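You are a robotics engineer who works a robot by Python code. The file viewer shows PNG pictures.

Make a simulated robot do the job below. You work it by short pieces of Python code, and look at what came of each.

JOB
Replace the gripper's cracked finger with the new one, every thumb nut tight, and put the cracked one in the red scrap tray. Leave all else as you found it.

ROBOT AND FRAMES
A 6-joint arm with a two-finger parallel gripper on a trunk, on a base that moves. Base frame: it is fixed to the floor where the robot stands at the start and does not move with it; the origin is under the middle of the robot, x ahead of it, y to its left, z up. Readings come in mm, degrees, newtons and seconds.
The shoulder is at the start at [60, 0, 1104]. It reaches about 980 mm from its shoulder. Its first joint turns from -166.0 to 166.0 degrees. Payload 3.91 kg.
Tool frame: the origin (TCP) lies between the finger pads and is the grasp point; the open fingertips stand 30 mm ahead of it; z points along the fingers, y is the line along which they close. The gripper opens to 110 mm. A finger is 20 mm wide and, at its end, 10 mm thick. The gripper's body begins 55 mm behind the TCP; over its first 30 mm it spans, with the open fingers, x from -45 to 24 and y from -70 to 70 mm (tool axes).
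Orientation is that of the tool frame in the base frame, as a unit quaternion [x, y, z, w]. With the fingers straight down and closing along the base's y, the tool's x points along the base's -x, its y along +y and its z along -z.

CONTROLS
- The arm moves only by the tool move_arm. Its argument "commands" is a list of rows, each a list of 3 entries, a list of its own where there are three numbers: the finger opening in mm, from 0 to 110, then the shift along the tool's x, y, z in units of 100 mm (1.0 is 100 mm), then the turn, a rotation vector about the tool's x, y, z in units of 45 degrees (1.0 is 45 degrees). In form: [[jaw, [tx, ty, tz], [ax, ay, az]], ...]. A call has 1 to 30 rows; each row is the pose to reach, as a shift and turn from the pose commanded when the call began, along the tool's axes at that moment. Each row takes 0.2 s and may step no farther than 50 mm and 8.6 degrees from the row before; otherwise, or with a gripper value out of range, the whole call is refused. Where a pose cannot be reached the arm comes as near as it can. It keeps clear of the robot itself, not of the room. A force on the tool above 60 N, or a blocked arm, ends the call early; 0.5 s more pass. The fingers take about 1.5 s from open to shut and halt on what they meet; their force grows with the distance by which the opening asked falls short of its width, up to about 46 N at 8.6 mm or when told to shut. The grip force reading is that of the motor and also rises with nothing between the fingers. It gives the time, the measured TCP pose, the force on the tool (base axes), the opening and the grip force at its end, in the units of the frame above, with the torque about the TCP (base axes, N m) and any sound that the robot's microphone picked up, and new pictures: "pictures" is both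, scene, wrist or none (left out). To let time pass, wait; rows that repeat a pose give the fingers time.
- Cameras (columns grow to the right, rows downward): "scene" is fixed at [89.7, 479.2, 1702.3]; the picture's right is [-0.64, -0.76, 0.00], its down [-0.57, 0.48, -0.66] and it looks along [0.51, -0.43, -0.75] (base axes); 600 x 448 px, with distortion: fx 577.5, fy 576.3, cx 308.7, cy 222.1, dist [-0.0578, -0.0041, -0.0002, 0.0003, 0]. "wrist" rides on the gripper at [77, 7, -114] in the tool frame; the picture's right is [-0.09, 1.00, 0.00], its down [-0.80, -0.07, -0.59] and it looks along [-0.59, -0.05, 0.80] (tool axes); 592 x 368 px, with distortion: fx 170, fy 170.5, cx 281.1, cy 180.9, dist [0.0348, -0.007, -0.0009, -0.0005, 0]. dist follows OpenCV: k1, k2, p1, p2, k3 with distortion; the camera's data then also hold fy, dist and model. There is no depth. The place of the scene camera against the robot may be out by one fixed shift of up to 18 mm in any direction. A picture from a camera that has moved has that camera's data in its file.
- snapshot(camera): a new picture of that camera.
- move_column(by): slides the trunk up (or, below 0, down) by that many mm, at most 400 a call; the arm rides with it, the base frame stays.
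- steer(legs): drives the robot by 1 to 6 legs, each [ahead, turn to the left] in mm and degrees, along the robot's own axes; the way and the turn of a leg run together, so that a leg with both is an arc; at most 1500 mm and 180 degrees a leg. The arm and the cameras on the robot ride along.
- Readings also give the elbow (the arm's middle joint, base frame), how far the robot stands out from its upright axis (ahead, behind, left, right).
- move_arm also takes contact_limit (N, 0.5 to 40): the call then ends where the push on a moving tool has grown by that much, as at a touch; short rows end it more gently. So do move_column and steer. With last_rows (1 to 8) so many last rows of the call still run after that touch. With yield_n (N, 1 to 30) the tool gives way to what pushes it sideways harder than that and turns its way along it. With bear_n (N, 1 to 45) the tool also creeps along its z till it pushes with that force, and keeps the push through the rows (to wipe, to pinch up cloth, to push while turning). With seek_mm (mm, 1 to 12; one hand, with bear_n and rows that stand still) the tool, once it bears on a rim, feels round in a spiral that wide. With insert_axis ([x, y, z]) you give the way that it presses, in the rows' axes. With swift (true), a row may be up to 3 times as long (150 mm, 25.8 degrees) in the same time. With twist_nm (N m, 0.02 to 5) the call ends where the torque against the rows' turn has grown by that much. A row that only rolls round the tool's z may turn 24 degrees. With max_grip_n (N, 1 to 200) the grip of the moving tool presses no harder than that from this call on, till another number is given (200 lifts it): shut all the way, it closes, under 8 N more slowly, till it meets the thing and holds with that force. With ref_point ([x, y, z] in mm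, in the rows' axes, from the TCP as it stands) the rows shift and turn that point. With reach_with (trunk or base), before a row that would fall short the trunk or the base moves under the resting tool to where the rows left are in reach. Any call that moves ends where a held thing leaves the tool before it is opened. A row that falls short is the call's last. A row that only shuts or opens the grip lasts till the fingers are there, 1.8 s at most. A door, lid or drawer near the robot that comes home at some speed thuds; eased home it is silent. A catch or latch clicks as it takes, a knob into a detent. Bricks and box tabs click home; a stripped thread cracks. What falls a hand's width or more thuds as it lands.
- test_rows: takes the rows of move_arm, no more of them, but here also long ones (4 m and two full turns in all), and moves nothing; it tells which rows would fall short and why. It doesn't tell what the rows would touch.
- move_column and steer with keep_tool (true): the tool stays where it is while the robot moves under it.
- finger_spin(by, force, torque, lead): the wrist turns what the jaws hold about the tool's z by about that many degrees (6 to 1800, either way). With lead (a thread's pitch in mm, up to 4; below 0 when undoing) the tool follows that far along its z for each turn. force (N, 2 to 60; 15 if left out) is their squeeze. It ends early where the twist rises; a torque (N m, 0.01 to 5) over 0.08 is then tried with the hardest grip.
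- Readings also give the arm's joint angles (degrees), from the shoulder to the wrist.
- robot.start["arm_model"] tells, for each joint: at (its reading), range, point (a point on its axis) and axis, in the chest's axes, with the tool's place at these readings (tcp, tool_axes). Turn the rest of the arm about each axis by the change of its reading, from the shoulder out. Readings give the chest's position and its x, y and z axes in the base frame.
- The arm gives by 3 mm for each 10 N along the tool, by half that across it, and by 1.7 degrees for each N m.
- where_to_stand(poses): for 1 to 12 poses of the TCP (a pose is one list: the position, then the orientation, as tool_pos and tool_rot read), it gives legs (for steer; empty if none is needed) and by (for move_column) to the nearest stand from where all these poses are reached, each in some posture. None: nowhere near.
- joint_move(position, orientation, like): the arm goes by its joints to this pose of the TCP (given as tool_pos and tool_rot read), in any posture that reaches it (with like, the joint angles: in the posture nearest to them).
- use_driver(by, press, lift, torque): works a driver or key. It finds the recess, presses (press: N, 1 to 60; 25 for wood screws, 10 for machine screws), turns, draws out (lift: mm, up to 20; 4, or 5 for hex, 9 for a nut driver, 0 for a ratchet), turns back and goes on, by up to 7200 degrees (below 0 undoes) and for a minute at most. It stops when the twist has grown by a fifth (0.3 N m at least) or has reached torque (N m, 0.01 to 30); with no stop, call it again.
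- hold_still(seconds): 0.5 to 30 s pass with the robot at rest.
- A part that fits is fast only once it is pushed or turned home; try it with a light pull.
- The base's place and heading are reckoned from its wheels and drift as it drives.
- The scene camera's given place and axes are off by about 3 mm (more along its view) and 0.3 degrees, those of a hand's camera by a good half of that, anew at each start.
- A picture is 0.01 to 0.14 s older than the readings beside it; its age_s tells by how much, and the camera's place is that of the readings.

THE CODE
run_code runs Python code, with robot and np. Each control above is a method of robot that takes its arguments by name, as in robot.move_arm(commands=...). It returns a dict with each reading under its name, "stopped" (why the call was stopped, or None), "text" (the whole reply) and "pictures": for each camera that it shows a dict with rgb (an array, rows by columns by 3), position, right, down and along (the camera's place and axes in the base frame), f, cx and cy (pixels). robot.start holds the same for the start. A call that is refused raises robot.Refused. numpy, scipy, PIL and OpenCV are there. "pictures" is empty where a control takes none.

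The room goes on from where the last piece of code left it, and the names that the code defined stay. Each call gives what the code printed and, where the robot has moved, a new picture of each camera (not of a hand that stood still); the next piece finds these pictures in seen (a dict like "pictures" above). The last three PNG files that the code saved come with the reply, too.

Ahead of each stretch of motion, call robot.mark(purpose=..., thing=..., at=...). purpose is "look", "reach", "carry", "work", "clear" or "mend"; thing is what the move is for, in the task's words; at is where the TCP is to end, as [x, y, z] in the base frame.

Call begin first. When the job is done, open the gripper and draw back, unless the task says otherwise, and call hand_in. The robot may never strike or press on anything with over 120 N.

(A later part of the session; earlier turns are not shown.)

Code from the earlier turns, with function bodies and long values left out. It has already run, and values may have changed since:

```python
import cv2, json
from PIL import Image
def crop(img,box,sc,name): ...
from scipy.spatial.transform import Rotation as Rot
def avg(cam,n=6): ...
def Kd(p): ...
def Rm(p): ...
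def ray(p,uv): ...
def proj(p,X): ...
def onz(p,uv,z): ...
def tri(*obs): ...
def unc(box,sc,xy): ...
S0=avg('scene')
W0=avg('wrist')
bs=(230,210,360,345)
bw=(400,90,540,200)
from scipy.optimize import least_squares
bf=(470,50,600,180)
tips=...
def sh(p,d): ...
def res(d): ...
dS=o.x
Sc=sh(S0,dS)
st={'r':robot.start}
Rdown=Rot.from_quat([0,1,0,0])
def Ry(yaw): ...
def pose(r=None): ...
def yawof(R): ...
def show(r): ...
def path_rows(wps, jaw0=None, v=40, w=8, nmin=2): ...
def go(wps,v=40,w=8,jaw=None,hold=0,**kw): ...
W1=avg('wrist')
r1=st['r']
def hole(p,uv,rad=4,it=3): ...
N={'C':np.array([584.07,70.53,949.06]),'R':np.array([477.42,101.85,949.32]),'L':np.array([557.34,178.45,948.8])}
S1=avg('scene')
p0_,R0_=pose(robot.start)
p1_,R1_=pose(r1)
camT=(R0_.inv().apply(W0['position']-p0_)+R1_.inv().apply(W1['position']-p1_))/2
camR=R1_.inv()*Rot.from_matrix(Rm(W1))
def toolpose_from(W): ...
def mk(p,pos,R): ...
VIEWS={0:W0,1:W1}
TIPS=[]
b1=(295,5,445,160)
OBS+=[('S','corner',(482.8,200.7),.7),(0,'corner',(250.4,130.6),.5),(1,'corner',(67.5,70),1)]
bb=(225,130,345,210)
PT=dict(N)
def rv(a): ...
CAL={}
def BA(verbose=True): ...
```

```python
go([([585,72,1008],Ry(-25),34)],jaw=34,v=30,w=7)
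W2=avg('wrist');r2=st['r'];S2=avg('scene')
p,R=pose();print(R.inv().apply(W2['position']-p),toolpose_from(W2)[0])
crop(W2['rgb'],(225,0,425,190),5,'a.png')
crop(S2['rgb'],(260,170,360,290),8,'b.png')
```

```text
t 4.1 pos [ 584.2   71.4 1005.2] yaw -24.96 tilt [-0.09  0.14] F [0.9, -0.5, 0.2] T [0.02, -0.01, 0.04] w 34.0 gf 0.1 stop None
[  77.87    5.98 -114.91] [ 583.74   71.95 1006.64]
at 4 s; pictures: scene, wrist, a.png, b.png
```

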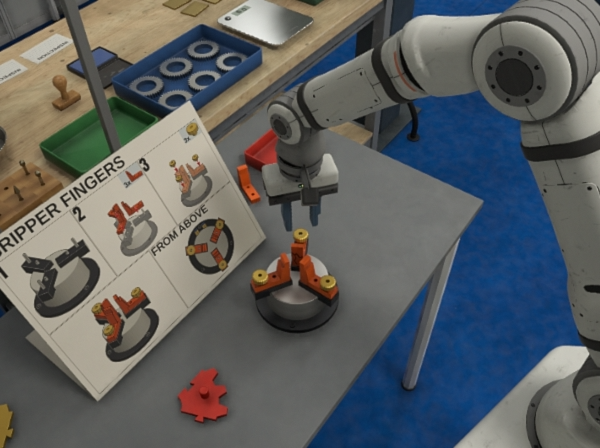

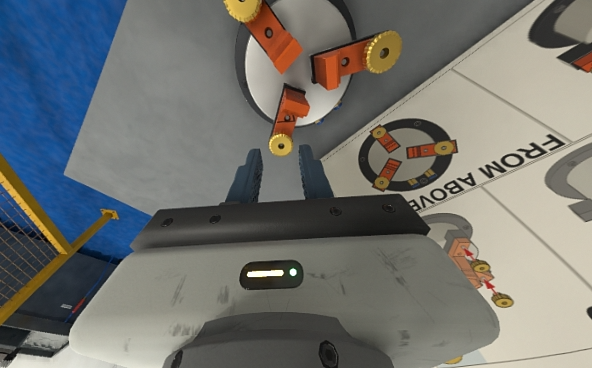

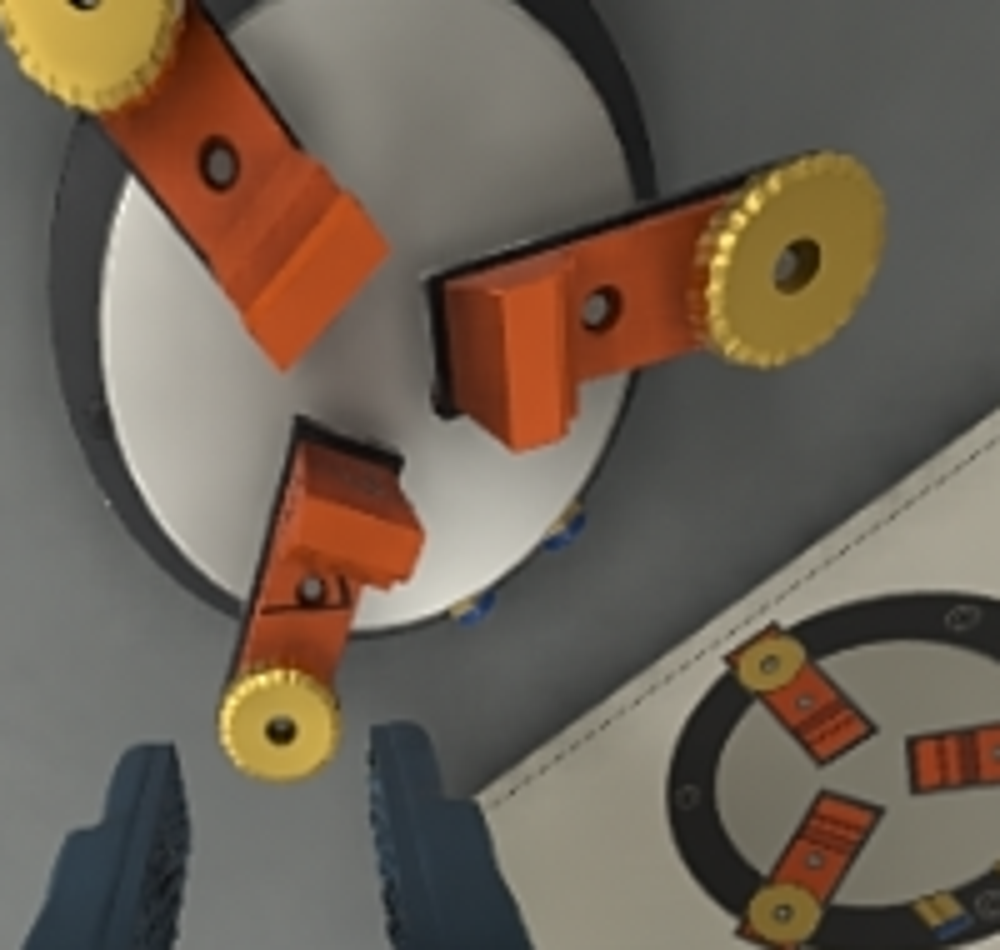

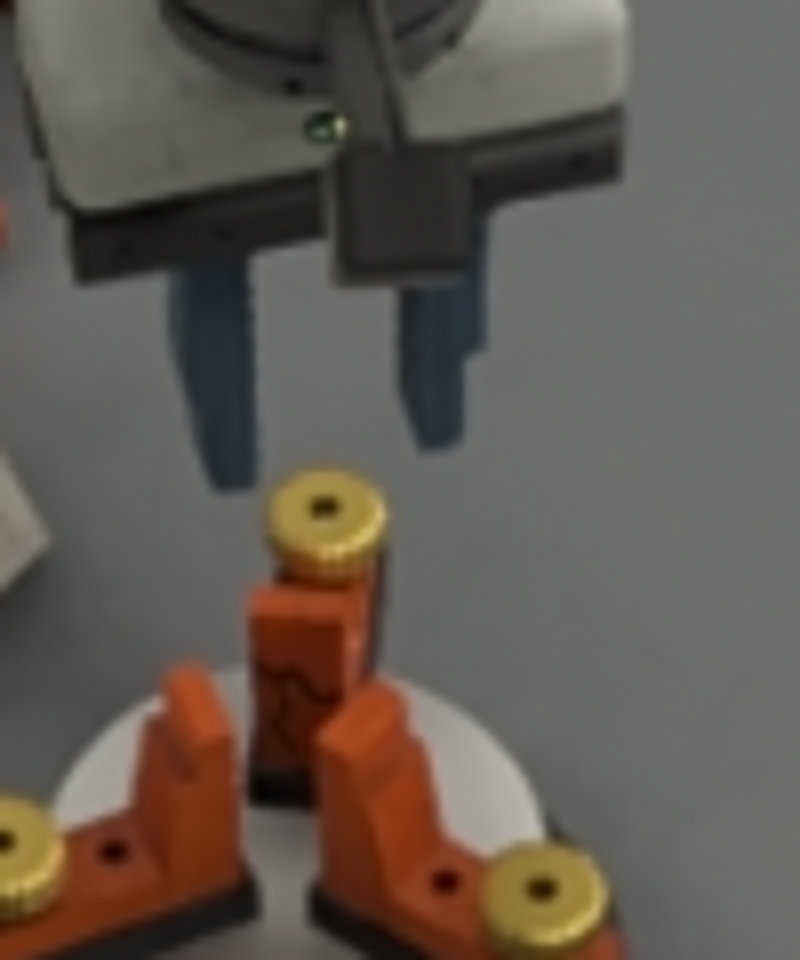

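```python
VIEWS[2]=W2;READ={0:robot.start,1:r1,2:r2}
camT=np.mean([pose(READ[v])[1].inv().apply(VIEWS[v]['position']-pose(READ[v])[0]) for v in VIEWS],0);print(camT)
b2=(225,0,425,190)
OBS+=[(2,'C',unc(b2,5,(281,730)),.25),(2,'L',unc(b2,5,(797,266)),.25),(2,'pinR',unc(b2,5,(219,163)),.3),(2,'pinL',unc(b2,5,(601,309)),.3),('S','pinL',hole(Sc,unc(bs,7,(310,465)),3.5),.3),(2,'pinC',unc(b2,5,(311,590)),.4),(1,'pinC',unc(b1,6,(293,722)),.6)]
OBS+=[(2,'Rtip_i-',unc(b2,5,(285,374)),.4),(1,'Rtip_i-',unc(b1,6,(480,566)),.4),(0,'Rtip_i-',unc(bw,7,(684,520)),.5),('S','Rtip_i-',unc(bs,7,(542,311)),.5),
(2,'Rtip_i+',unc(b2,5,(391,251)),.4),(1,'Rtip_i+',unc(b1,6,(608,520)),.4),(0,'Rtip_i+',unc(bw,7,(795,492)),.5),('S','Rtip_i+',unc(bs,7,(485,366)),.5),
(2,'Rtip_o-',unc(b2,5,(246,322)),.4),(1,'Rtip_o-',unc(b1,6,(481,510)),.4),
(2,'Rtip_o+',unc(b2,5,(354,195)),.4),(1,'Rtip_o+',unc(b1,6,(606,465)),.4),
(2,'Ltip_a',unc(b2,5,(516,453)),.4),(1,'Ltip_a',unc(b1,6,(587,700)),.4),('S','Ltip_a',unc(bs,7,(386,297)),.5),
(2,'Ltip_b',unc(b2,5,(503,294)),.4),(1,'Ltip_b',unc(b1,6,(652,585)),.4),('S','Ltip_b',unc(bs,7,(416,364)),.5),
(1,'Rfoot-',unc(b1,6,(374,140)),.5),(0,'Rfoot-',unc(bw,7,(605,217)),.6),('S','Rfoot-',unc(bs,7,(757,537)),.6),
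(1,'Rfoot+',unc(b1,6,(500,82)),.5),(0,'Rfoot+',unc(bw,7,(714,190)),.6),('S','Rfoot+',unc(bs,7,(708,597)),.6),
(1,'Rfootb-',unc(b1,6,(358,142)),.5),(0,'Rfootb-',unc(bw,7,(568,205)),.6),
(1,'Rinb-',unc(b1,6,(378,513)),.5),(0,'Rinb-',unc(bw,7,(494,424)),.6),
(1,'Rbase+',unc(b1,6,(500,392)),.5),(0,'Rbase+',unc(bw,7,(647,362)),.6),('S','Rbase+',unc(bs,7,(548,503)),.8),
(2,'cardBR',(320.3,159.5),1),(1,'cardBR',(327,165.3),3),('S','cardBR',(265.9,237.5),.7)]
for n in {o[1] for o in OBS}:
    if n not in PT: PT[n]=tri(*[(Sc if o[0]=='S' else VIEWS[o[0]],o[2]) for o in OBS if o[1]==n])[0]
OBS=[o for o in OBS if o[1]!='cardBR']
bb=(260,170,360,290)
for a,uv in[((10,1,1),(213,494)),((10,1,0),(258,487)),((10,-1,0),(418,453)),((10,-1,1),(465,444))]: TIPS.append(('S',2,a+(34,),unc(bb,8,uv),.5))
BA()
def nutfit(p,X,sc=10,name='a.png',r=12,hs=(0,),half=25):
    c=proj(p,X)[0];box=(int(c[0])-half,int(c[1])-half,int(c[0])+half,int(c[1])+half)
    im=np.array(Image.fromarray(p['rgb']).crop(box).resize((2*half*sc,2*half*sc),Image.BICUBIC))
    t=np.linspace(0,2*np.pi,40)
    for h in hs:
        for uv in proj(p,X+np.c_[r*np.cos(t),r*np.sin(t),-h+0*t]):
            q=((uv-box[:2]+.5)*sc-.5).round().astype(int);cv2.circle(im,tuple(int(a) for a in q),1,(0,255,255),-1)
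    return im
Image.fromarray(np.vstack([np.hstack([nutfit(CAL['W'][2],PT['C'],hs=(0,8)),nutfit(CAL['W'][0],PT['R'],hs=(0,8))]),np.hstack([nutfit(CAL['S'],PT['L'],hs=(0,8)),nutfit(CAL['W'][1],PT['L'],hs=(0,8))])])).save('a.png')
```

```text
[  77.07    5.79 -114.19]
chi2 39.91021501056086 n 98 scene [-6.35 -0.91 10.44  0.07  0.06 -0.21] wrist [-0.74  1.6   1.44 -0.17 -0.18  0.08] f [-0.54  0.72  0.18]
 view 0 [ 0.25  0.13  0.15  0.04 -0.01 -0.02] [ 418.03 -254.43 1117.  ]
 view 1 [ 0.07 -0.24  0.06  0.03  0.01  0.01] [ 557.1     1.06 1061.14]
 view 2 [-0.3   0.12 -0.24 -0.05 -0.05 -0.01] [ 583.77   71.81 1006.04]
  C [585.71  71.77 950.86] [0.65 0.54 0.93]
  L [559.34 179.59 951.28] [0.72 0.71 1.07]
  Ltip_a [555.17 130.07 974.73] [0.71 0.64 1.23]
  Ltip_b [536.22 135.6  973.75] [0.67 0.65 1.22]
  R [479.47 103.17 950.94] [0.62 0.6  0.97]
  Rbase+ [508.09 120.14 934.  ] [0.78 0.94 1.48]
  Rfoot+ [463.86 109.05 933.47] [0.72 0.81 1.32]
  Rfoot- [468.89  89.29 932.87] [0.71 0.77 1.32]
  Rfootb- [468.44  90.41 921.59] [0.75 1.08 1.94]
  Rinb- [529.08 104.78 922.71] [0.95 1.32 2.17]
  Rtip_i+ [524.32 124.22 974.87] [0.64 0.62 1.08]
  Rtip_i- [529.27 104.96 973.73] [0.63 0.58 1.05]
  Rtip_o+ [516.79 122.62 972.38] [0.64 0.65 1.41]
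  Rtip_o- [521.16 103.41 972.44] [0.63 0.59 1.35]
  corner [ 476.58 -329.19  845.8 ] [1.27 1.6  2.23]
  pinC [568.66  89.12 932.82] [0.95 0.66 2.32]
  pinL [552.06 156.   935.23] [0.74 0.69 1.31]
  pinR [502.59 108.55 933.77] [0.64 0.6  1.08]
at 4 s; pictures: a.png
```

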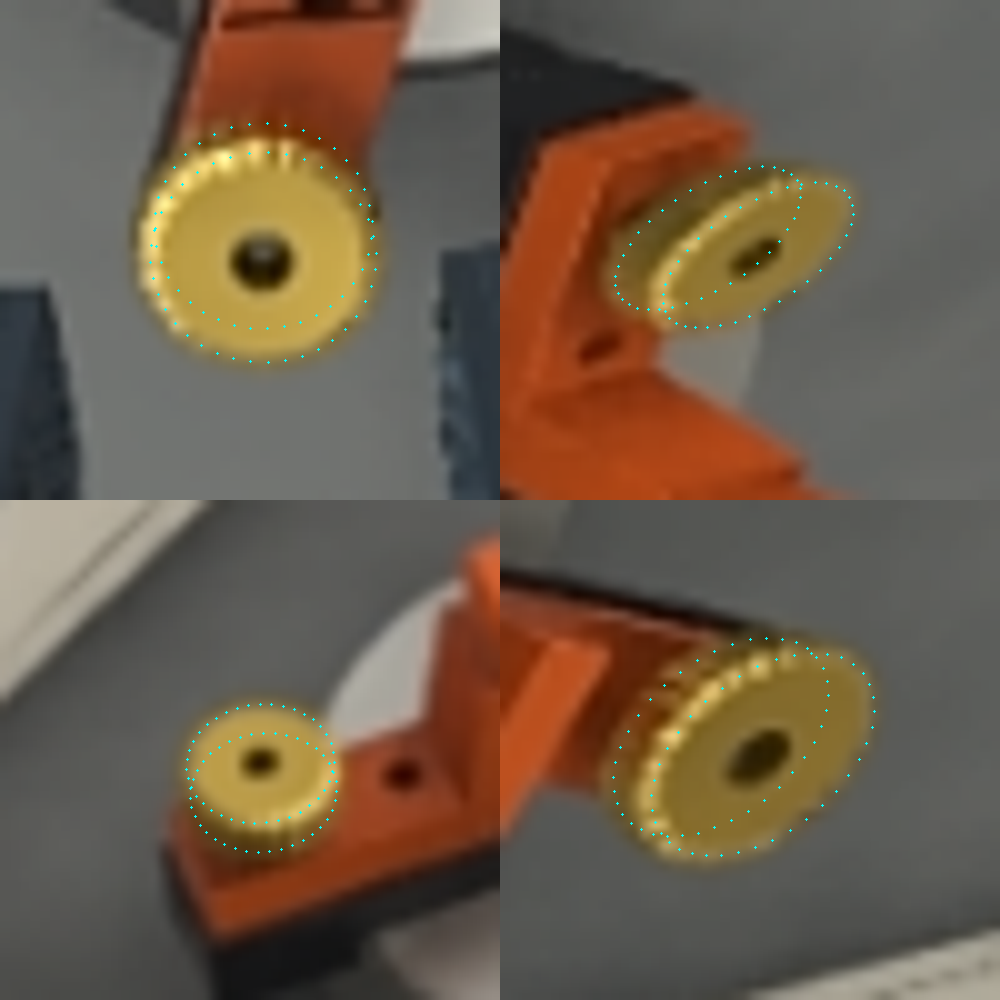

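```python
def rel(d,dyaw=0,jaw=None,**kw):
    p,R=pose();j=st['jaw'] if jaw is None else jaw
    return go([(p+np.array(d,float),Rot.from_euler('z',dyaw,degrees=True)*R,j)],jaw=j,**kw)
p,R=pose()
go([(p+[1.8,0,-18],R,34),(p+[1.8,0,-35.7],R,34)],v=15)
W3=avg('wrist');r3=st['r'];print(toolpose_from(W3)[0])
def wcam(W): return mk(W,CAL['cT'],CAL['cR'])  # wrist camera in the tool frame
h=hole(W3,proj(wcam(W3),[0,0,19.5])[0],6);print(h,onz(wcam(W3),h,19.5))
crop(W3['rgb'],(235,110,335,210),8,'a.png')
```

```text
t 5.3 pos [585.5  70.8 971.4] yaw -24.96 tilt [0.02 0.11] F [-0.1, 0.9, -0.5] T [0.01, -0.01, -0.01] w 34.0 gf 0.0 stop None
[586.04  70.8  972.16]
[280.93 159.69] [ 1.7   0.99 19.5 ]
at 5 s; pictures: scene, wrist, a.png
```

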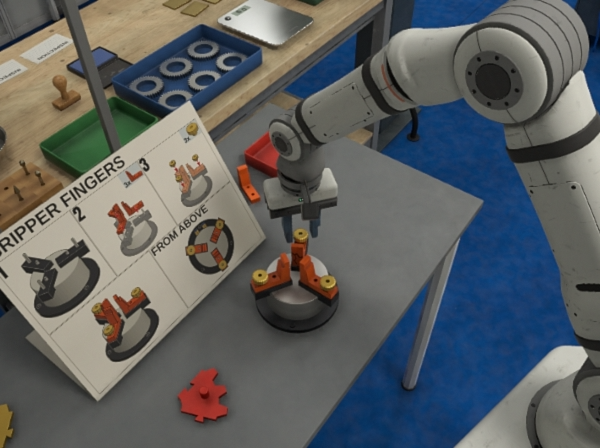

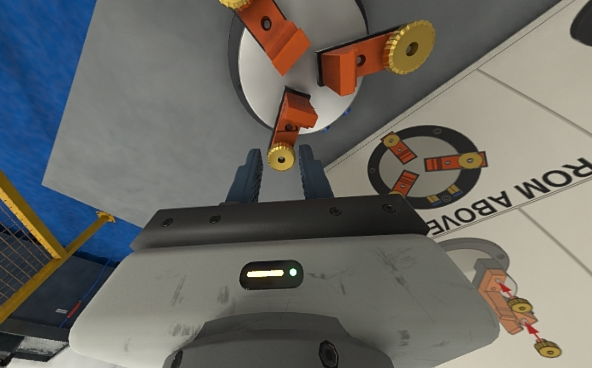

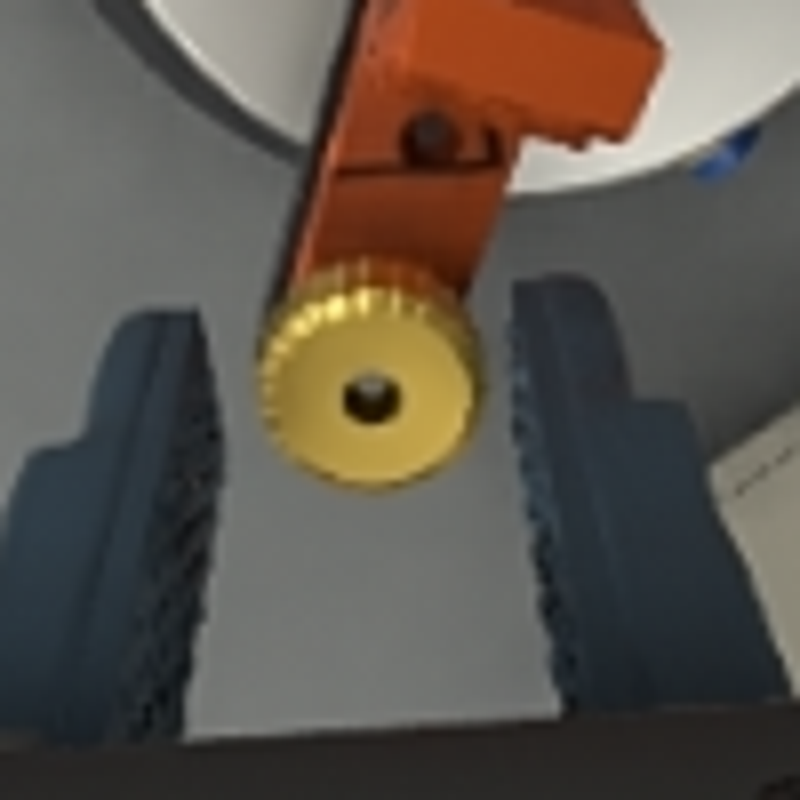

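```python
def addview(v,W,r,names,rad={},sig=.3):
    VIEWS[v]=W;READ[v]=r;p,R=toolpose_from(W);cam=mk(W,p+R.apply(CAL['cT']),R*CAL['cR'])
    for n,uv in names.items(): OBS.append((v,n,uv,sig))
def cam_of(W):
    p,R=toolpose_from(W);return mk(W,p+R.apply(CAL['cT']),R*CAL['cR'])
robot.mark(purpose='work',thing="cracked finger's thumb nut",at=[585.7,71.5,975])
r=show(robot.finger_spin(by=-720,force=15,torque=1.0,lead=-1.0));print(r['text'])
W4=avg('wrist');r4=st['r'];S4=avg('scene')
crop(W4['rgb'],(235,110,335,210),8,'a.png');crop(S4['rgb'],(260,170,360,290),8,'b.png')
```

```text
t 32.4 pos [586.   71.3 974.7] yaw 155.99 tilt [-0.56  0.12] F [-0.5, 0.0, 0.1] T [-0.02, -0.01, 0.0] w 38.9 gf 0.0 stop None
time_s: 32.4
tool_pos: [586.0, 71.3, 974.7]
tool_rot: [0.978, -0.208, -0.005, 0.0]
contact_force: [-0.5, 0.0, 0.1]
mean force: [-0.63, -0.27, -1.02]
torque: [-0.02, -0.01, 0.0]
gripper_width: 38.9
finger_force: 0.0
joint angles: [-7.7, 32.8, 0.0, 103.2, 0.4, 44.5, -148.4]
elbow: [303.9, 33.3, 1421.0]
trunk travel left (down, up): [-529.0, 81.0]
robot x, y, heading: [1.2, 1.4, -0.1]
stands out: [682.0, 260.0, 263.0, 263.0]
chest position: [0.3, -0.9, 1103.8]
chest axes: [[1.0, 0.0, -0.0002], [0.0, 1.0, 0.0], [0.0002, 0.0, 1.0]]
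fingers rolled: -720.0
strokes: 5
at 32 s; pictures: scene, wrist, a.png, b.png
```

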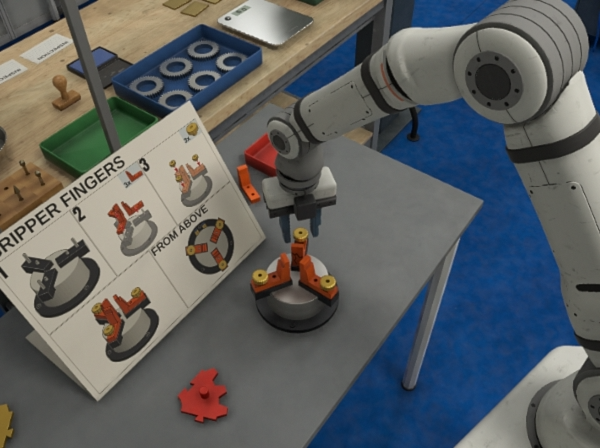

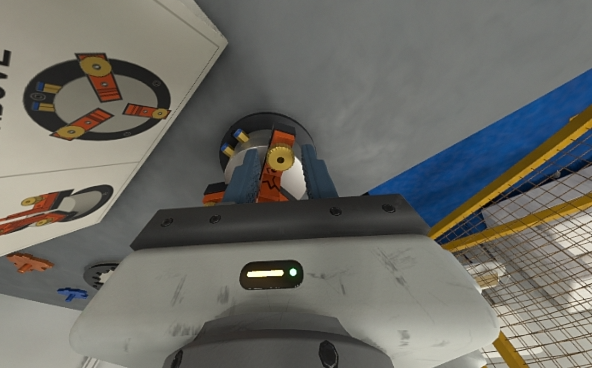

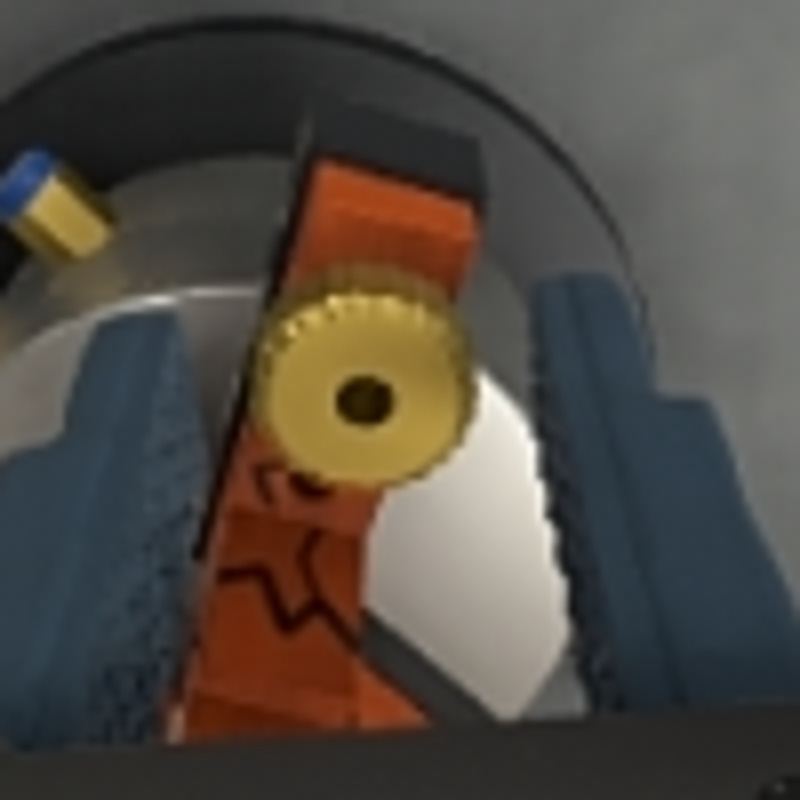

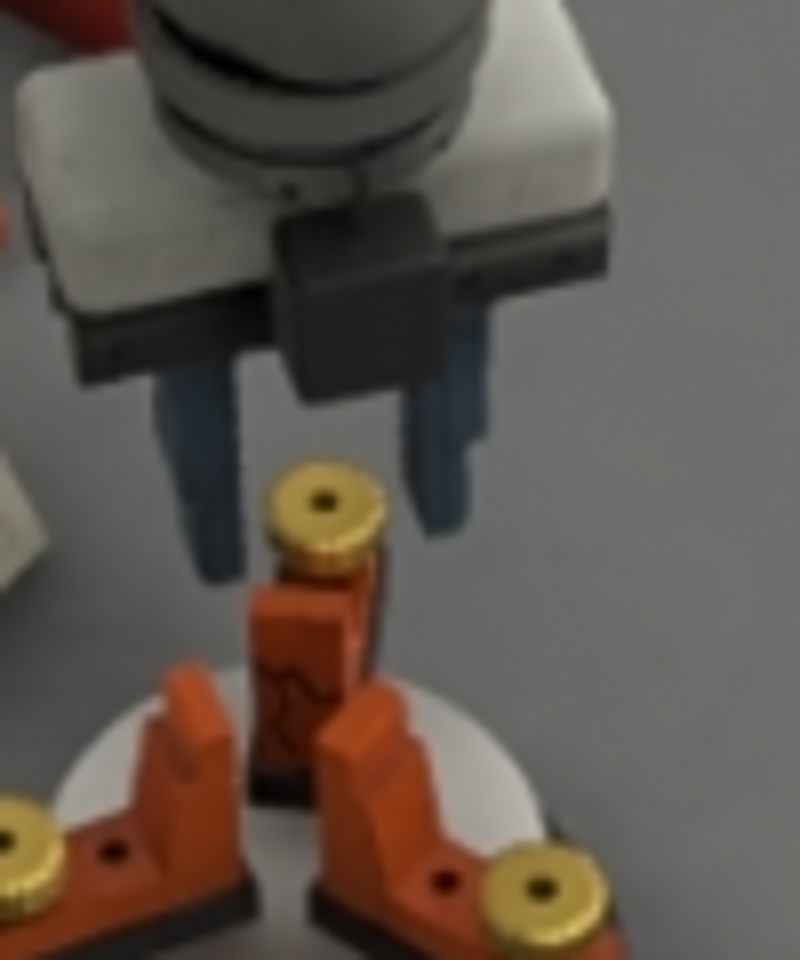

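```python
h0=hole(S2,proj(CAL['S'],PT['C'])[0]);h4=hole(S4,h0);J=proj(CAL['S'],PT['C']+[0,0,1])[0]-proj(CAL['S'],PT['C'])[0];print(h0,h4,(h4-h0)[1]/J[1])
print(toolpose_from(W4)[0],hole(W4,(280,159.5),6))
r=show(robot.finger_spin(by=-1800,force=15,torque=1.0,lead=-1.0));print(r['text'])
W5=avg('wrist');r5=st['r'];S5=avg('scene')
crop(W5['rgb'],(235,110,335,210),8,'a.png');crop(S5['rgb'],(260,170,360,290),8,'b.png')
```

```text
[300.09 232.95] [300.11 232.29] 1.7707008033341582
[584.41  70.27 974.44] [280.14 159.66]
t 66.1 pos [585.5  71.6 981.4] yaw 156.68 tilt [-0.77 -0.31] F [0.2, 0.2, -1.1] T [0.01, 0.05, -0.02] w 24.9 gf 13.6 stop it has come off its thread and is still held
time_s: 66.1
tool_pos: [585.5, 71.6, 981.4]
tool_rot: [0.979, -0.202, -0.006, 0.004]
contact_force: [0.2, 0.2, -1.1]
torque: [0.01, 0.05, -0.02]
gripper_width: 24.9
finger_force: 13.6
joint angles: [-7.8, 32.4, 0.0, 102.8, -0.2, 45.7, -148.7]
elbow: [302.3, 36.6, 1421.0]
trunk travel left (down, up): [-529.0, 81.0]
robot x, y, heading: [1.2, 1.4, -0.1]
stands out: [684.0, 260.0, 263.0, 263.0]
chest position: [0.3, -0.9, 1103.7]
chest axes: [[1.0, 0.0, -0.0002], [0.0, 1.0, 0.0], [0.0002, 0.0, 1.0]]
fingers rolled: -720.0
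strokes: 5
stopped: it has come off its thread and is still held
at 66 s; pictures: scene, wrist, a.png, b.png
```

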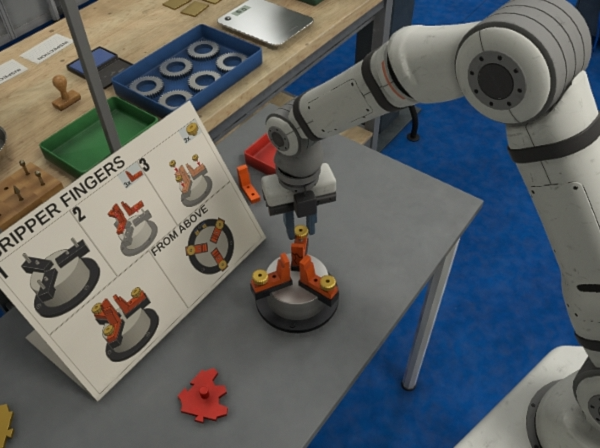

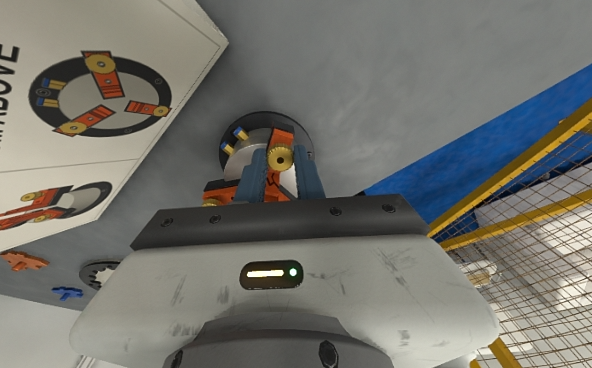

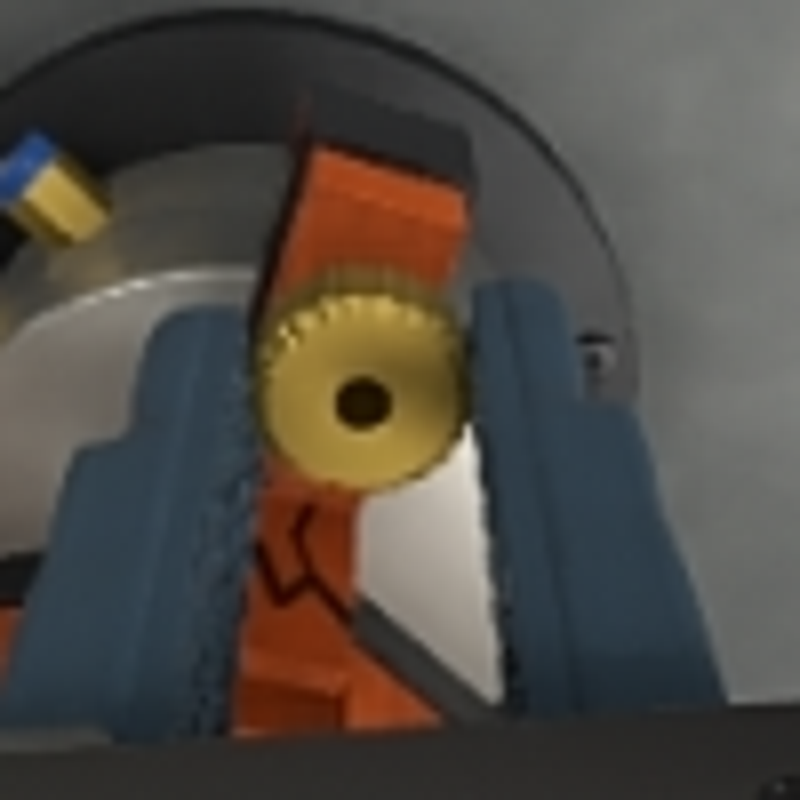

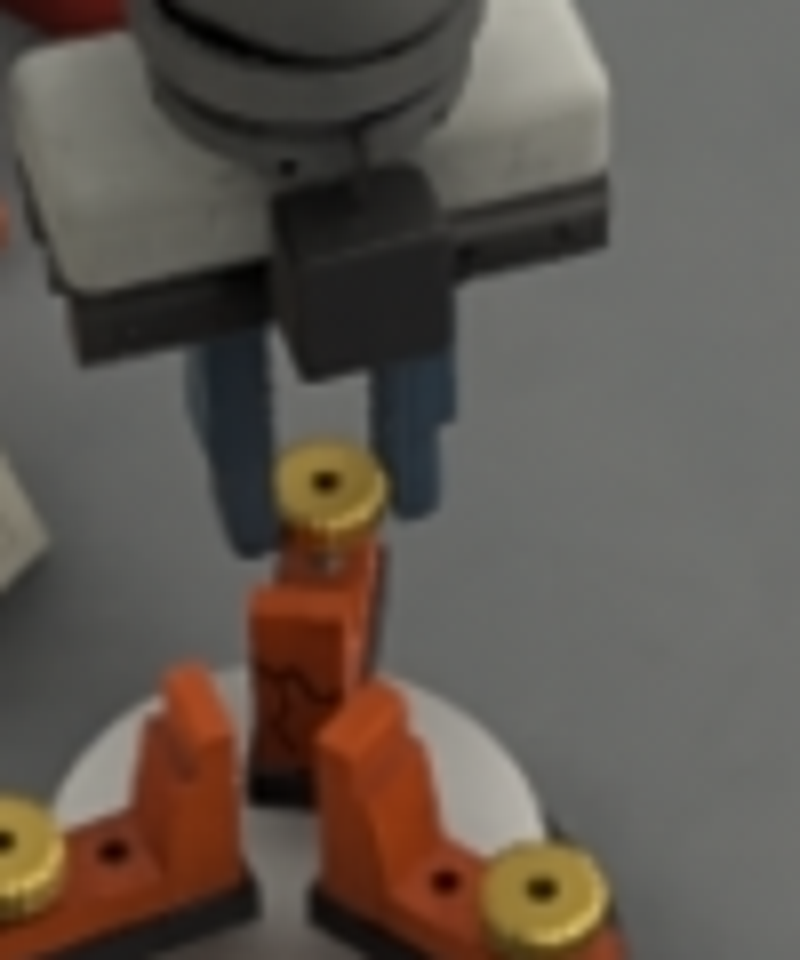

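```python
robot.mark(purpose='carry',thing='thumb nut',at=[600,-20,885])
p,R=pose();st['jaw']=0
go([(p+[0,0,28],R,0),([590,45,1012],Ry(150),0),([598,-8,975],Ry(140),0),([600,-20,935],Ry(134),0),([600,-20,897],Ry(134),0)],jaw=0,v=24,max_grip_n=15)
W6=avg('wrist');r6=st['r'];S6=avg('scene');print(toolpose_from(W6)[0],hole(W5,(280,159.5),6),hole(W6,(280,159.5),6))
crop(W6['rgb'],(235,110,335,210),8,'a.png');c=proj(CAL['S'],[600,-20,870])[0].astype(int);crop(S6['rgb'],(c[0]-40,c[1]-50,c[0]+40,c[1]+30),10,'b.png')
```

```text
t 68.9 pos [600.5 -17.1 896.6] yaw 134.21 tilt [-0.02  0.26] F [-0.1, -0.4, -0.6] T [0.0, 0.01, -0.02] w 24.9 gf 13.2 stop None
[598.8  -19.   895.82] [280.23 159.65] [279.98 159.88]
at 69 s; pictures: scene, wrist, a.png, b.png
```

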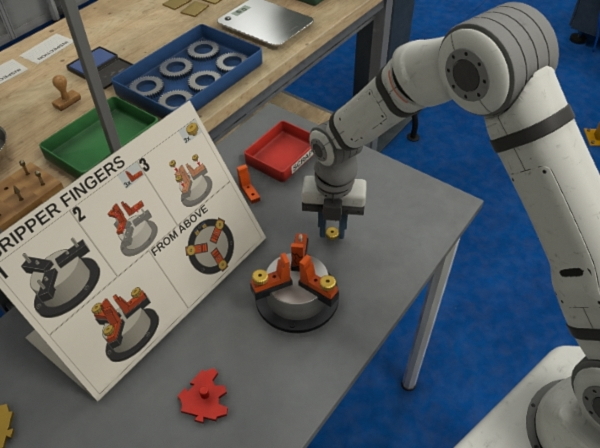

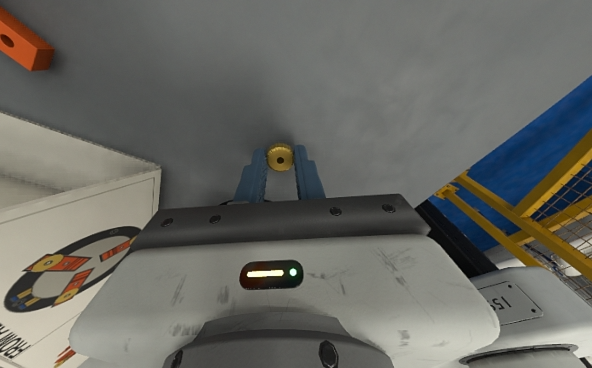

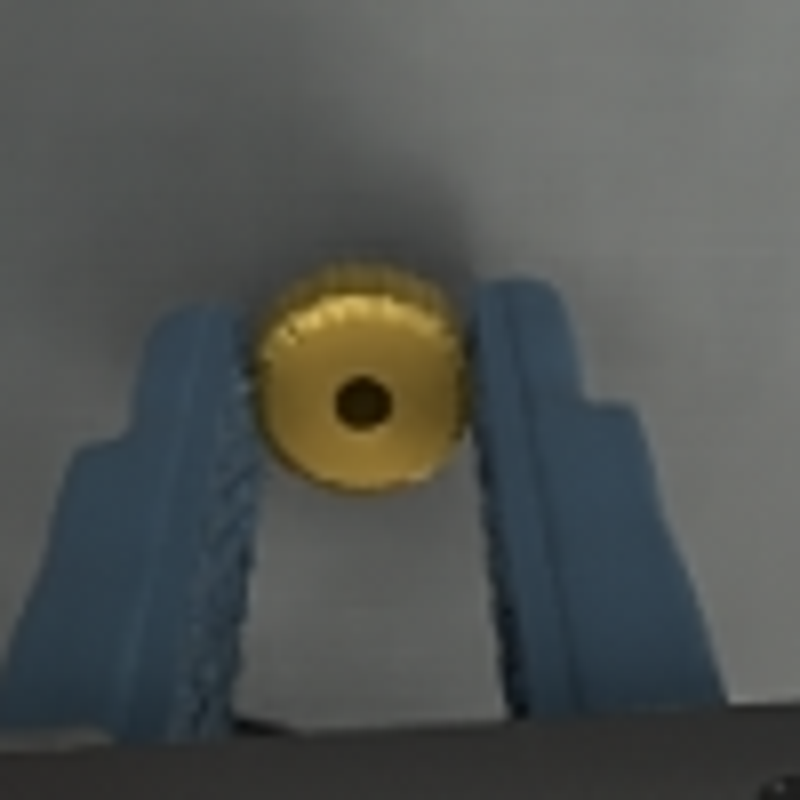

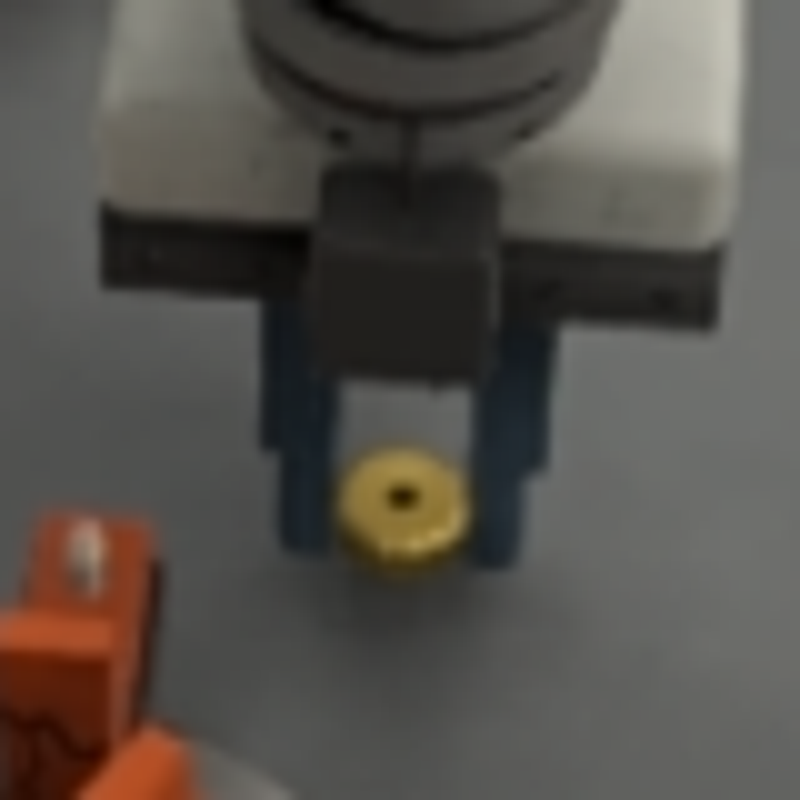

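```python
def down(dist,step,jaw,limit,**kw):
    p,R=pose();n=int(np.ceil(dist/step));d=R.inv().apply([0,0,-1.])
    rows=[[jaw,[float(x) for x in d*dist*(i+1)/n/100],[0,0,0]] for i in range(n)]
    st['jaw']=jaw
    return show(robot.move_arm(commands=rows,contact_limit=limit,**kw))
r=down(18,1.2,0,2.5);print(r['text'])
W7=avg('wrist');r7=st['r'];S7=avg('scene');print(toolpose_from(W7)[0],hole(W7,(280,159.5),6))
crop(W7['rgb'],(235,110,335,210),8,'a.png');crop(S7['rgb'],(c[0]-40,c[1]-50,c[0]+40,c[1]+30),10,'b.png')
```

```text
t 71.0 pos [600.7 -19.8 888.2] yaw 134.21 tilt [-0.02  0.26] F [-0.7, -0.6, 0.6] T [-0.04, 0.04, 0.04] w 24.9 gf 14.1 stop stopped in row 8: the force on the tool changed by as much as was asked; the commanded pose now lies on the row's line, as far along as the tool got
time_s: 71.0
tool_pos: [600.7, -19.8, 888.2]
tool_rot: [0.921, -0.389, -0.001, -0.002]
contact_force: [-0.7, -0.6, 0.6]
torque: [-0.04, 0.04, 0.04]
gripper_width: 24.9
finger_force: 14.1
joint angles: [2.1, 42.2, 0.0, 102.7, 0.3, 35.0, -136.6]
elbow: [357.3, -10.6, 1373.4]
joints allow a turn about the tool's z of: [310.0, -30.0]
trunk travel left (down, up): [-529.0, 81.0]
robot x, y, heading: [1.2, 1.4, -0.1]
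stands out: [673.0, 260.0, 263.0, 263.0]
chest position: [0.3, -0.9, 1103.7]
chest axes: [[1.0, 0.0, -0.0002], [0.0, 1.0, 0.0], [0.0002, 0.0, 1.0]]
stopped in row 8: the force on the tool changed by as much as was asked; the commanded pose now lies on the row's line, as far along as the tool got
[597.58 -20.9  888.49] [279.96 159.9 ]
at 71 s; pictures: scene, wrist, a.png, b.png
```

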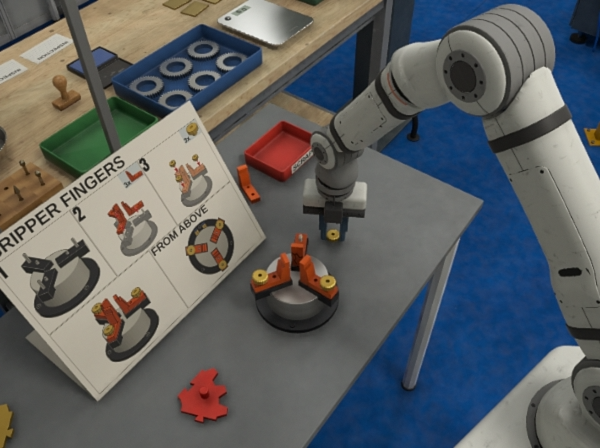

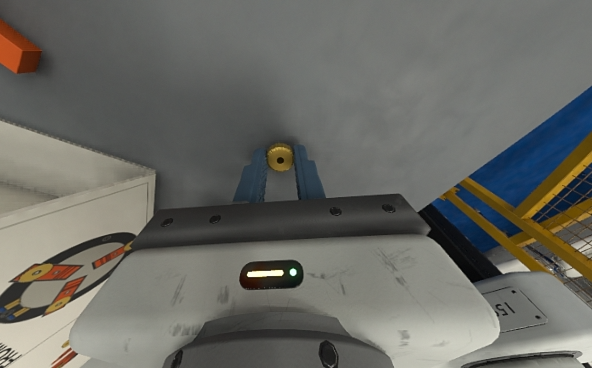

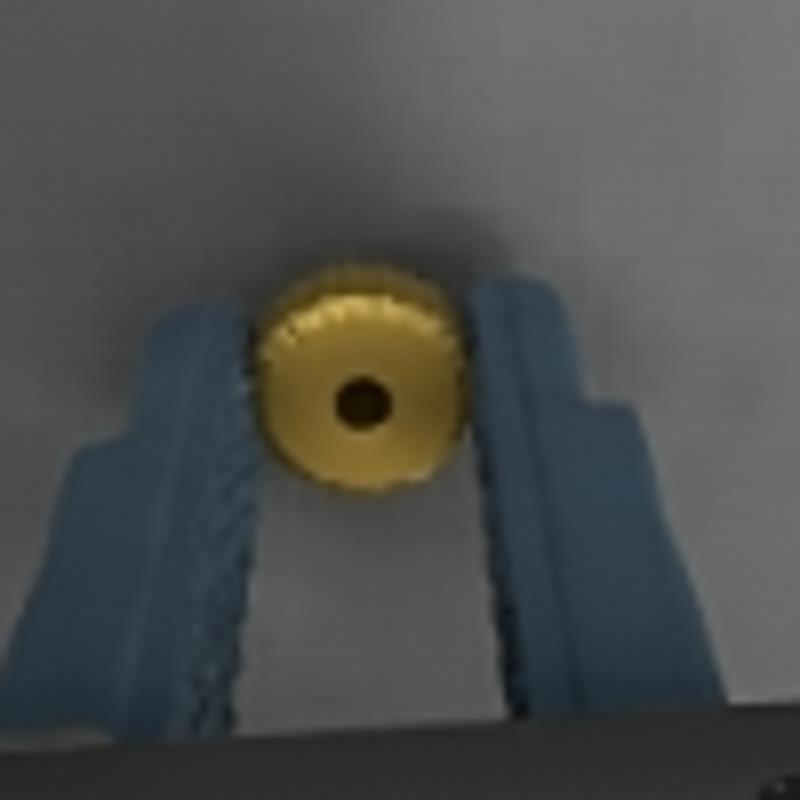

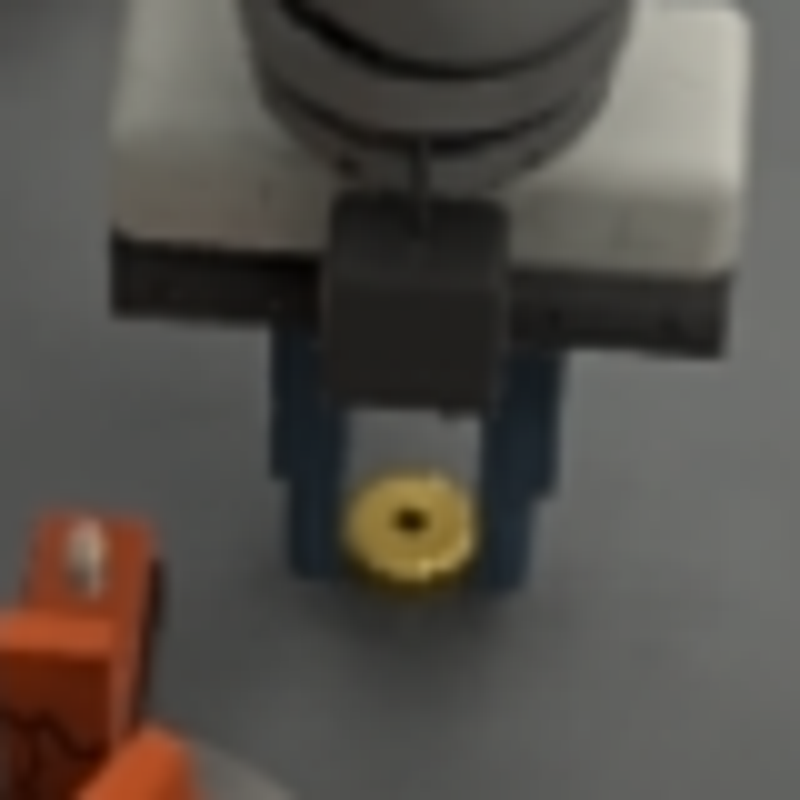

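```python
ALL=[(robot.start,W0),(r1,W1),(r2,W2),(r3,W3),(r4,W4),(r5,W5),(r6,W6),(r7,W7)]
A=np.vstack([np.c_[pose(r)[1].as_matrix(),-np.eye(3)] for r,W in ALL]);b=np.concatenate([W['position']-pose(r)[0] for r,W in ALL])
A=np.vstack([A,[0,0,1,0,0,0]]);b=np.r_[b,-114]
x=np.linalg.lstsq(A,b,rcond=None)[0];print(x);print((A@x-b)[:-1].reshape(-1,3))
for r,W in ALL: print(np.degrees((pose(r)[1].inv()*Rot.from_matrix(Rm(W))*camR.inv()).as_rotvec()))
def tiles(items,half=12,sc=12,name='a.png',cols=4):
    ims=[]
    for p,uv in items:
        u,v=int(round(uv[0])),int(round(uv[1]));box=(u-half,v-half,u+half+1,v+half+1)
        im=np.array(Image.fromarray(p['rgb']).crop(box).resize(((2*half+1)*sc,)*2,Image.BICUBIC))
        q=((np.array(uv)-box[:2]+.5)*sc-.5).round().astype(int);cv2.drawMarker(im,(int(q[0]),int(q[1])),(0,255,255),cv2.MARKER_CROSS,7,1)
        cv2.putText(im,'%.1f,%.1f'%tuple(uv),(3,14),0,.5,(0,255,0),1);ims.append(im)
    while len(ims)%cols: ims.append(0*ims[0])
    Image.fromarray(np.vstack([np.hstack(ims[i:i+cols]) for i in range(0,len(ims),cols)])).save(name)
tiles([(S0,(265.9,237.5)),(W2,(320.3,159.5)),(W4,(228.5,42.5)),(W5,(229,42.5)),(W6,(161.5,167.5)),(W7,(156.5,172))],cols=3)
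print(tri((CAL['S'],(265.9,237.5)),(cam_of(W2),(320.3,159.5)),(cam_of(W4),(228.5,42.5)),(cam_of(W6),(161.5,167.5)),(cam_of(W7),(156.5,172))))
```

```text
[  76.8     6.87 -114.02    0.46    0.87   -0.07]
[[-1.06  0.7   0.18]
 [-0.12 -0.09  0.31]
 [ 0.88 -0.51 -0.82]
 [ 0.06  0.04 -0.67]
 [ 0.4  -0.54  0.24]
 [-2.04  0.44  0.56]
 [ 0.19  0.48  0.7 ]
 [ 1.69 -0.52 -0.5 ]]
[0.11 0.05 0.03]
[0. 0. 0.]
[-0.01 -0.27 -0.01]
[-0.06 -0.15 -0.06]
[ 0.02 -0.06  0.09]
[-0.05 -0.1  -0.02]
[-0.06 -0.03  0.05]
[-0.09  0.07  0.04]
(array([684.54,  82.95, 848.98]), [6.6615193740531655, 13.445263978595499, 5.616303204410846, 1.5041814404662393, 1.910541069772796])
at 71 s; pictures: a.png
```

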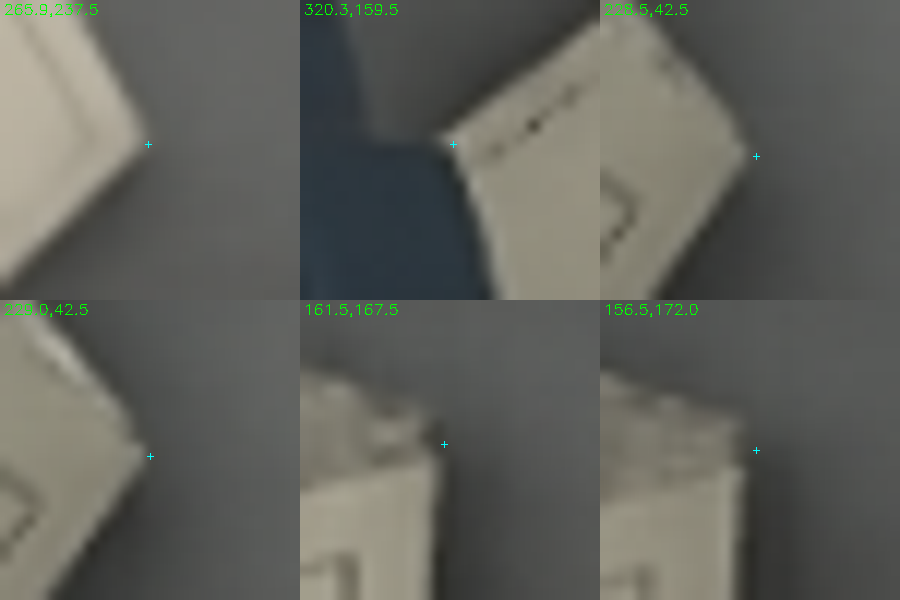

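```python
camT=np.array([76.8,6.87,-114.02]);camR=rv([-.02,-.06,.02])*camR
for v,W,r in((3,W3,r3),(4,W4,r4),(5,W5,r5),(6,W6,r6),(7,W7,r7)): VIEWS[v]=W;READ[v]=r
b3=(235,110,335,210)
OBS+=[(3,'C',unc(b3,8,(372,398)),.25),(4,'C4',unc(b3,8,(364,401)),.25),('S','C4',h4,.2),(5,'C5',unc(b3,8,(363,403)),.25),('S','C5',hole(S5,unc((260,170),8,(325,481))),.2),
(6,'N6',(279.98,159.88),.2),('S','N6',hole(S6,unc((c[0]-40,c[1]-50),10,(402,497))),.2),(7,'N7',(279.96,159.9),.2),('S','N7',hole(S7,unc((c[0]-40,c[1]-50),10,(410,521))),.2),
('S','card',(265.7,237.0),.5),(4,'card',(227.9,42.2),.5),(5,'card',(228.9,42.3),.5),(6,'card',(161.2,168.7),.5),(7,'card',(155.7,173.5),.5)]
c3=cam_of(W3)
it=[]
for n,rad in(('L',9),('pinL',8),('pinR',8)):
    uv=proj(c3,PT[n])[0];it.append((W3,uv))
for n in('Rtip_i-','Rtip_i+','Ltip_a','Ltip_b','corner'): it.append((W3,proj(c3,PT[n])[0]))
tiles(it)
def initpts():
    for n in {o[1] for o in OBS}:
        if n not in PT: PT[n]=tri(*[(CAL['S'] if o[0]=='S' else cam_of(VIEWS[o[0]]),o[2]) for o in OBS if o[1]==n])[0]
initpts();BA()
```

```text
chi2 43.296052161068836 n 111 scene [-7.78 -1.81 11.31  0.1   0.06 -0.16] wrist [-0.31  0.52  1.46 -0.17 -0.21  0.07] f [-0.55  0.7   0.23]
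 view 0 [0.13 0.16 0.11 0.04 0.   0.01] [ 417.51 -255.49 1117.06]
 view 1 [-0.11  0.   -0.    0.04  0.03  0.03] [ 556.53    0.21 1061.17]
 view 2 [-0.07  0.22 -0.32 -0.05 -0.05 -0.01] [ 583.18   71.09 1006.06]
 view 3 [ 0.18 -0.22  0.15 -0.   -0.   -0.  ] [585.41  69.75 972.41]
 view 4 [ 0.06 -0.04 -0.02 -0.01 -0.   -0.01] [585.27  71.07 974.5 ]
 view 5 [-0.75  0.02 -0.04  0.01  0.06  0.01] [586.2   70.25 980.92]
 view 6 [ 0.11 -0.13  0.05  0.   -0.01 -0.02] [599.97 -18.65 895.97]
 view 7 [ 0.48 -0.    0.03  0.   -0.01 -0.03] [599.12 -20.42 888.62]
  C [585.24  71.01 950.6 ] [0.51 0.39 0.89]
  C4 [585.3   70.93 952.4 ] [0.44 0.43 0.68]
  C5 [585.6   70.3  958.21] [0.44 0.43 0.68]
  L [558.82 178.91 951.01] [0.58 0.51 1.03]
  Ltip_a [554.65 129.35 974.49] [0.61 0.5  1.21]
  Ltip_b [535.68 134.87 973.51] [0.56 0.51 1.19]
  N6 [600.02 -18.66 873.87] [0.45 0.47 0.83]
  N7 [599.16 -20.35 866.37] [0.46 0.47 0.85]
  R [478.89 102.37 950.68] [0.5  0.47 0.92]
  Rbase+ [507.54 119.37 933.72] [0.68 0.85 1.45]
  Rfoot+ [463.28 108.25 933.18] [0.61 0.71 1.28]
  Rfoot- [468.32  88.46 932.59] [0.6  0.68 1.28]
  Rfootb- [467.88  89.59 921.31] [0.64 1.02 1.92]
  Rinb- [528.56 104.   922.43] [0.86 1.27 2.16]
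  Rtip_i+ [523.76 123.48 974.62] [0.53 0.47 1.05]
  Rtip_i- [528.73 104.2  973.49] [0.52 0.45 1.02]
  Rtip_o+ [516.23 121.89 972.1 ] [0.53 0.51 1.38]
  Rtip_o- [520.61 102.65 972.17] [0.52 0.46 1.33]
  card [683.76  77.4  854.66] [0.54 0.62 1.01]
  corner [ 476.25 -330.32  845.51] [1.2  1.6  2.18]
  pinC [568.18  88.35 932.57] [0.86 0.56 2.3 ]
  pinL [551.55 155.3  934.93] [0.61 0.51 1.27]
  pinR [502.03 107.77 933.48] [0.51 0.46 1.03]
at 71 s; pictures: a.png
```

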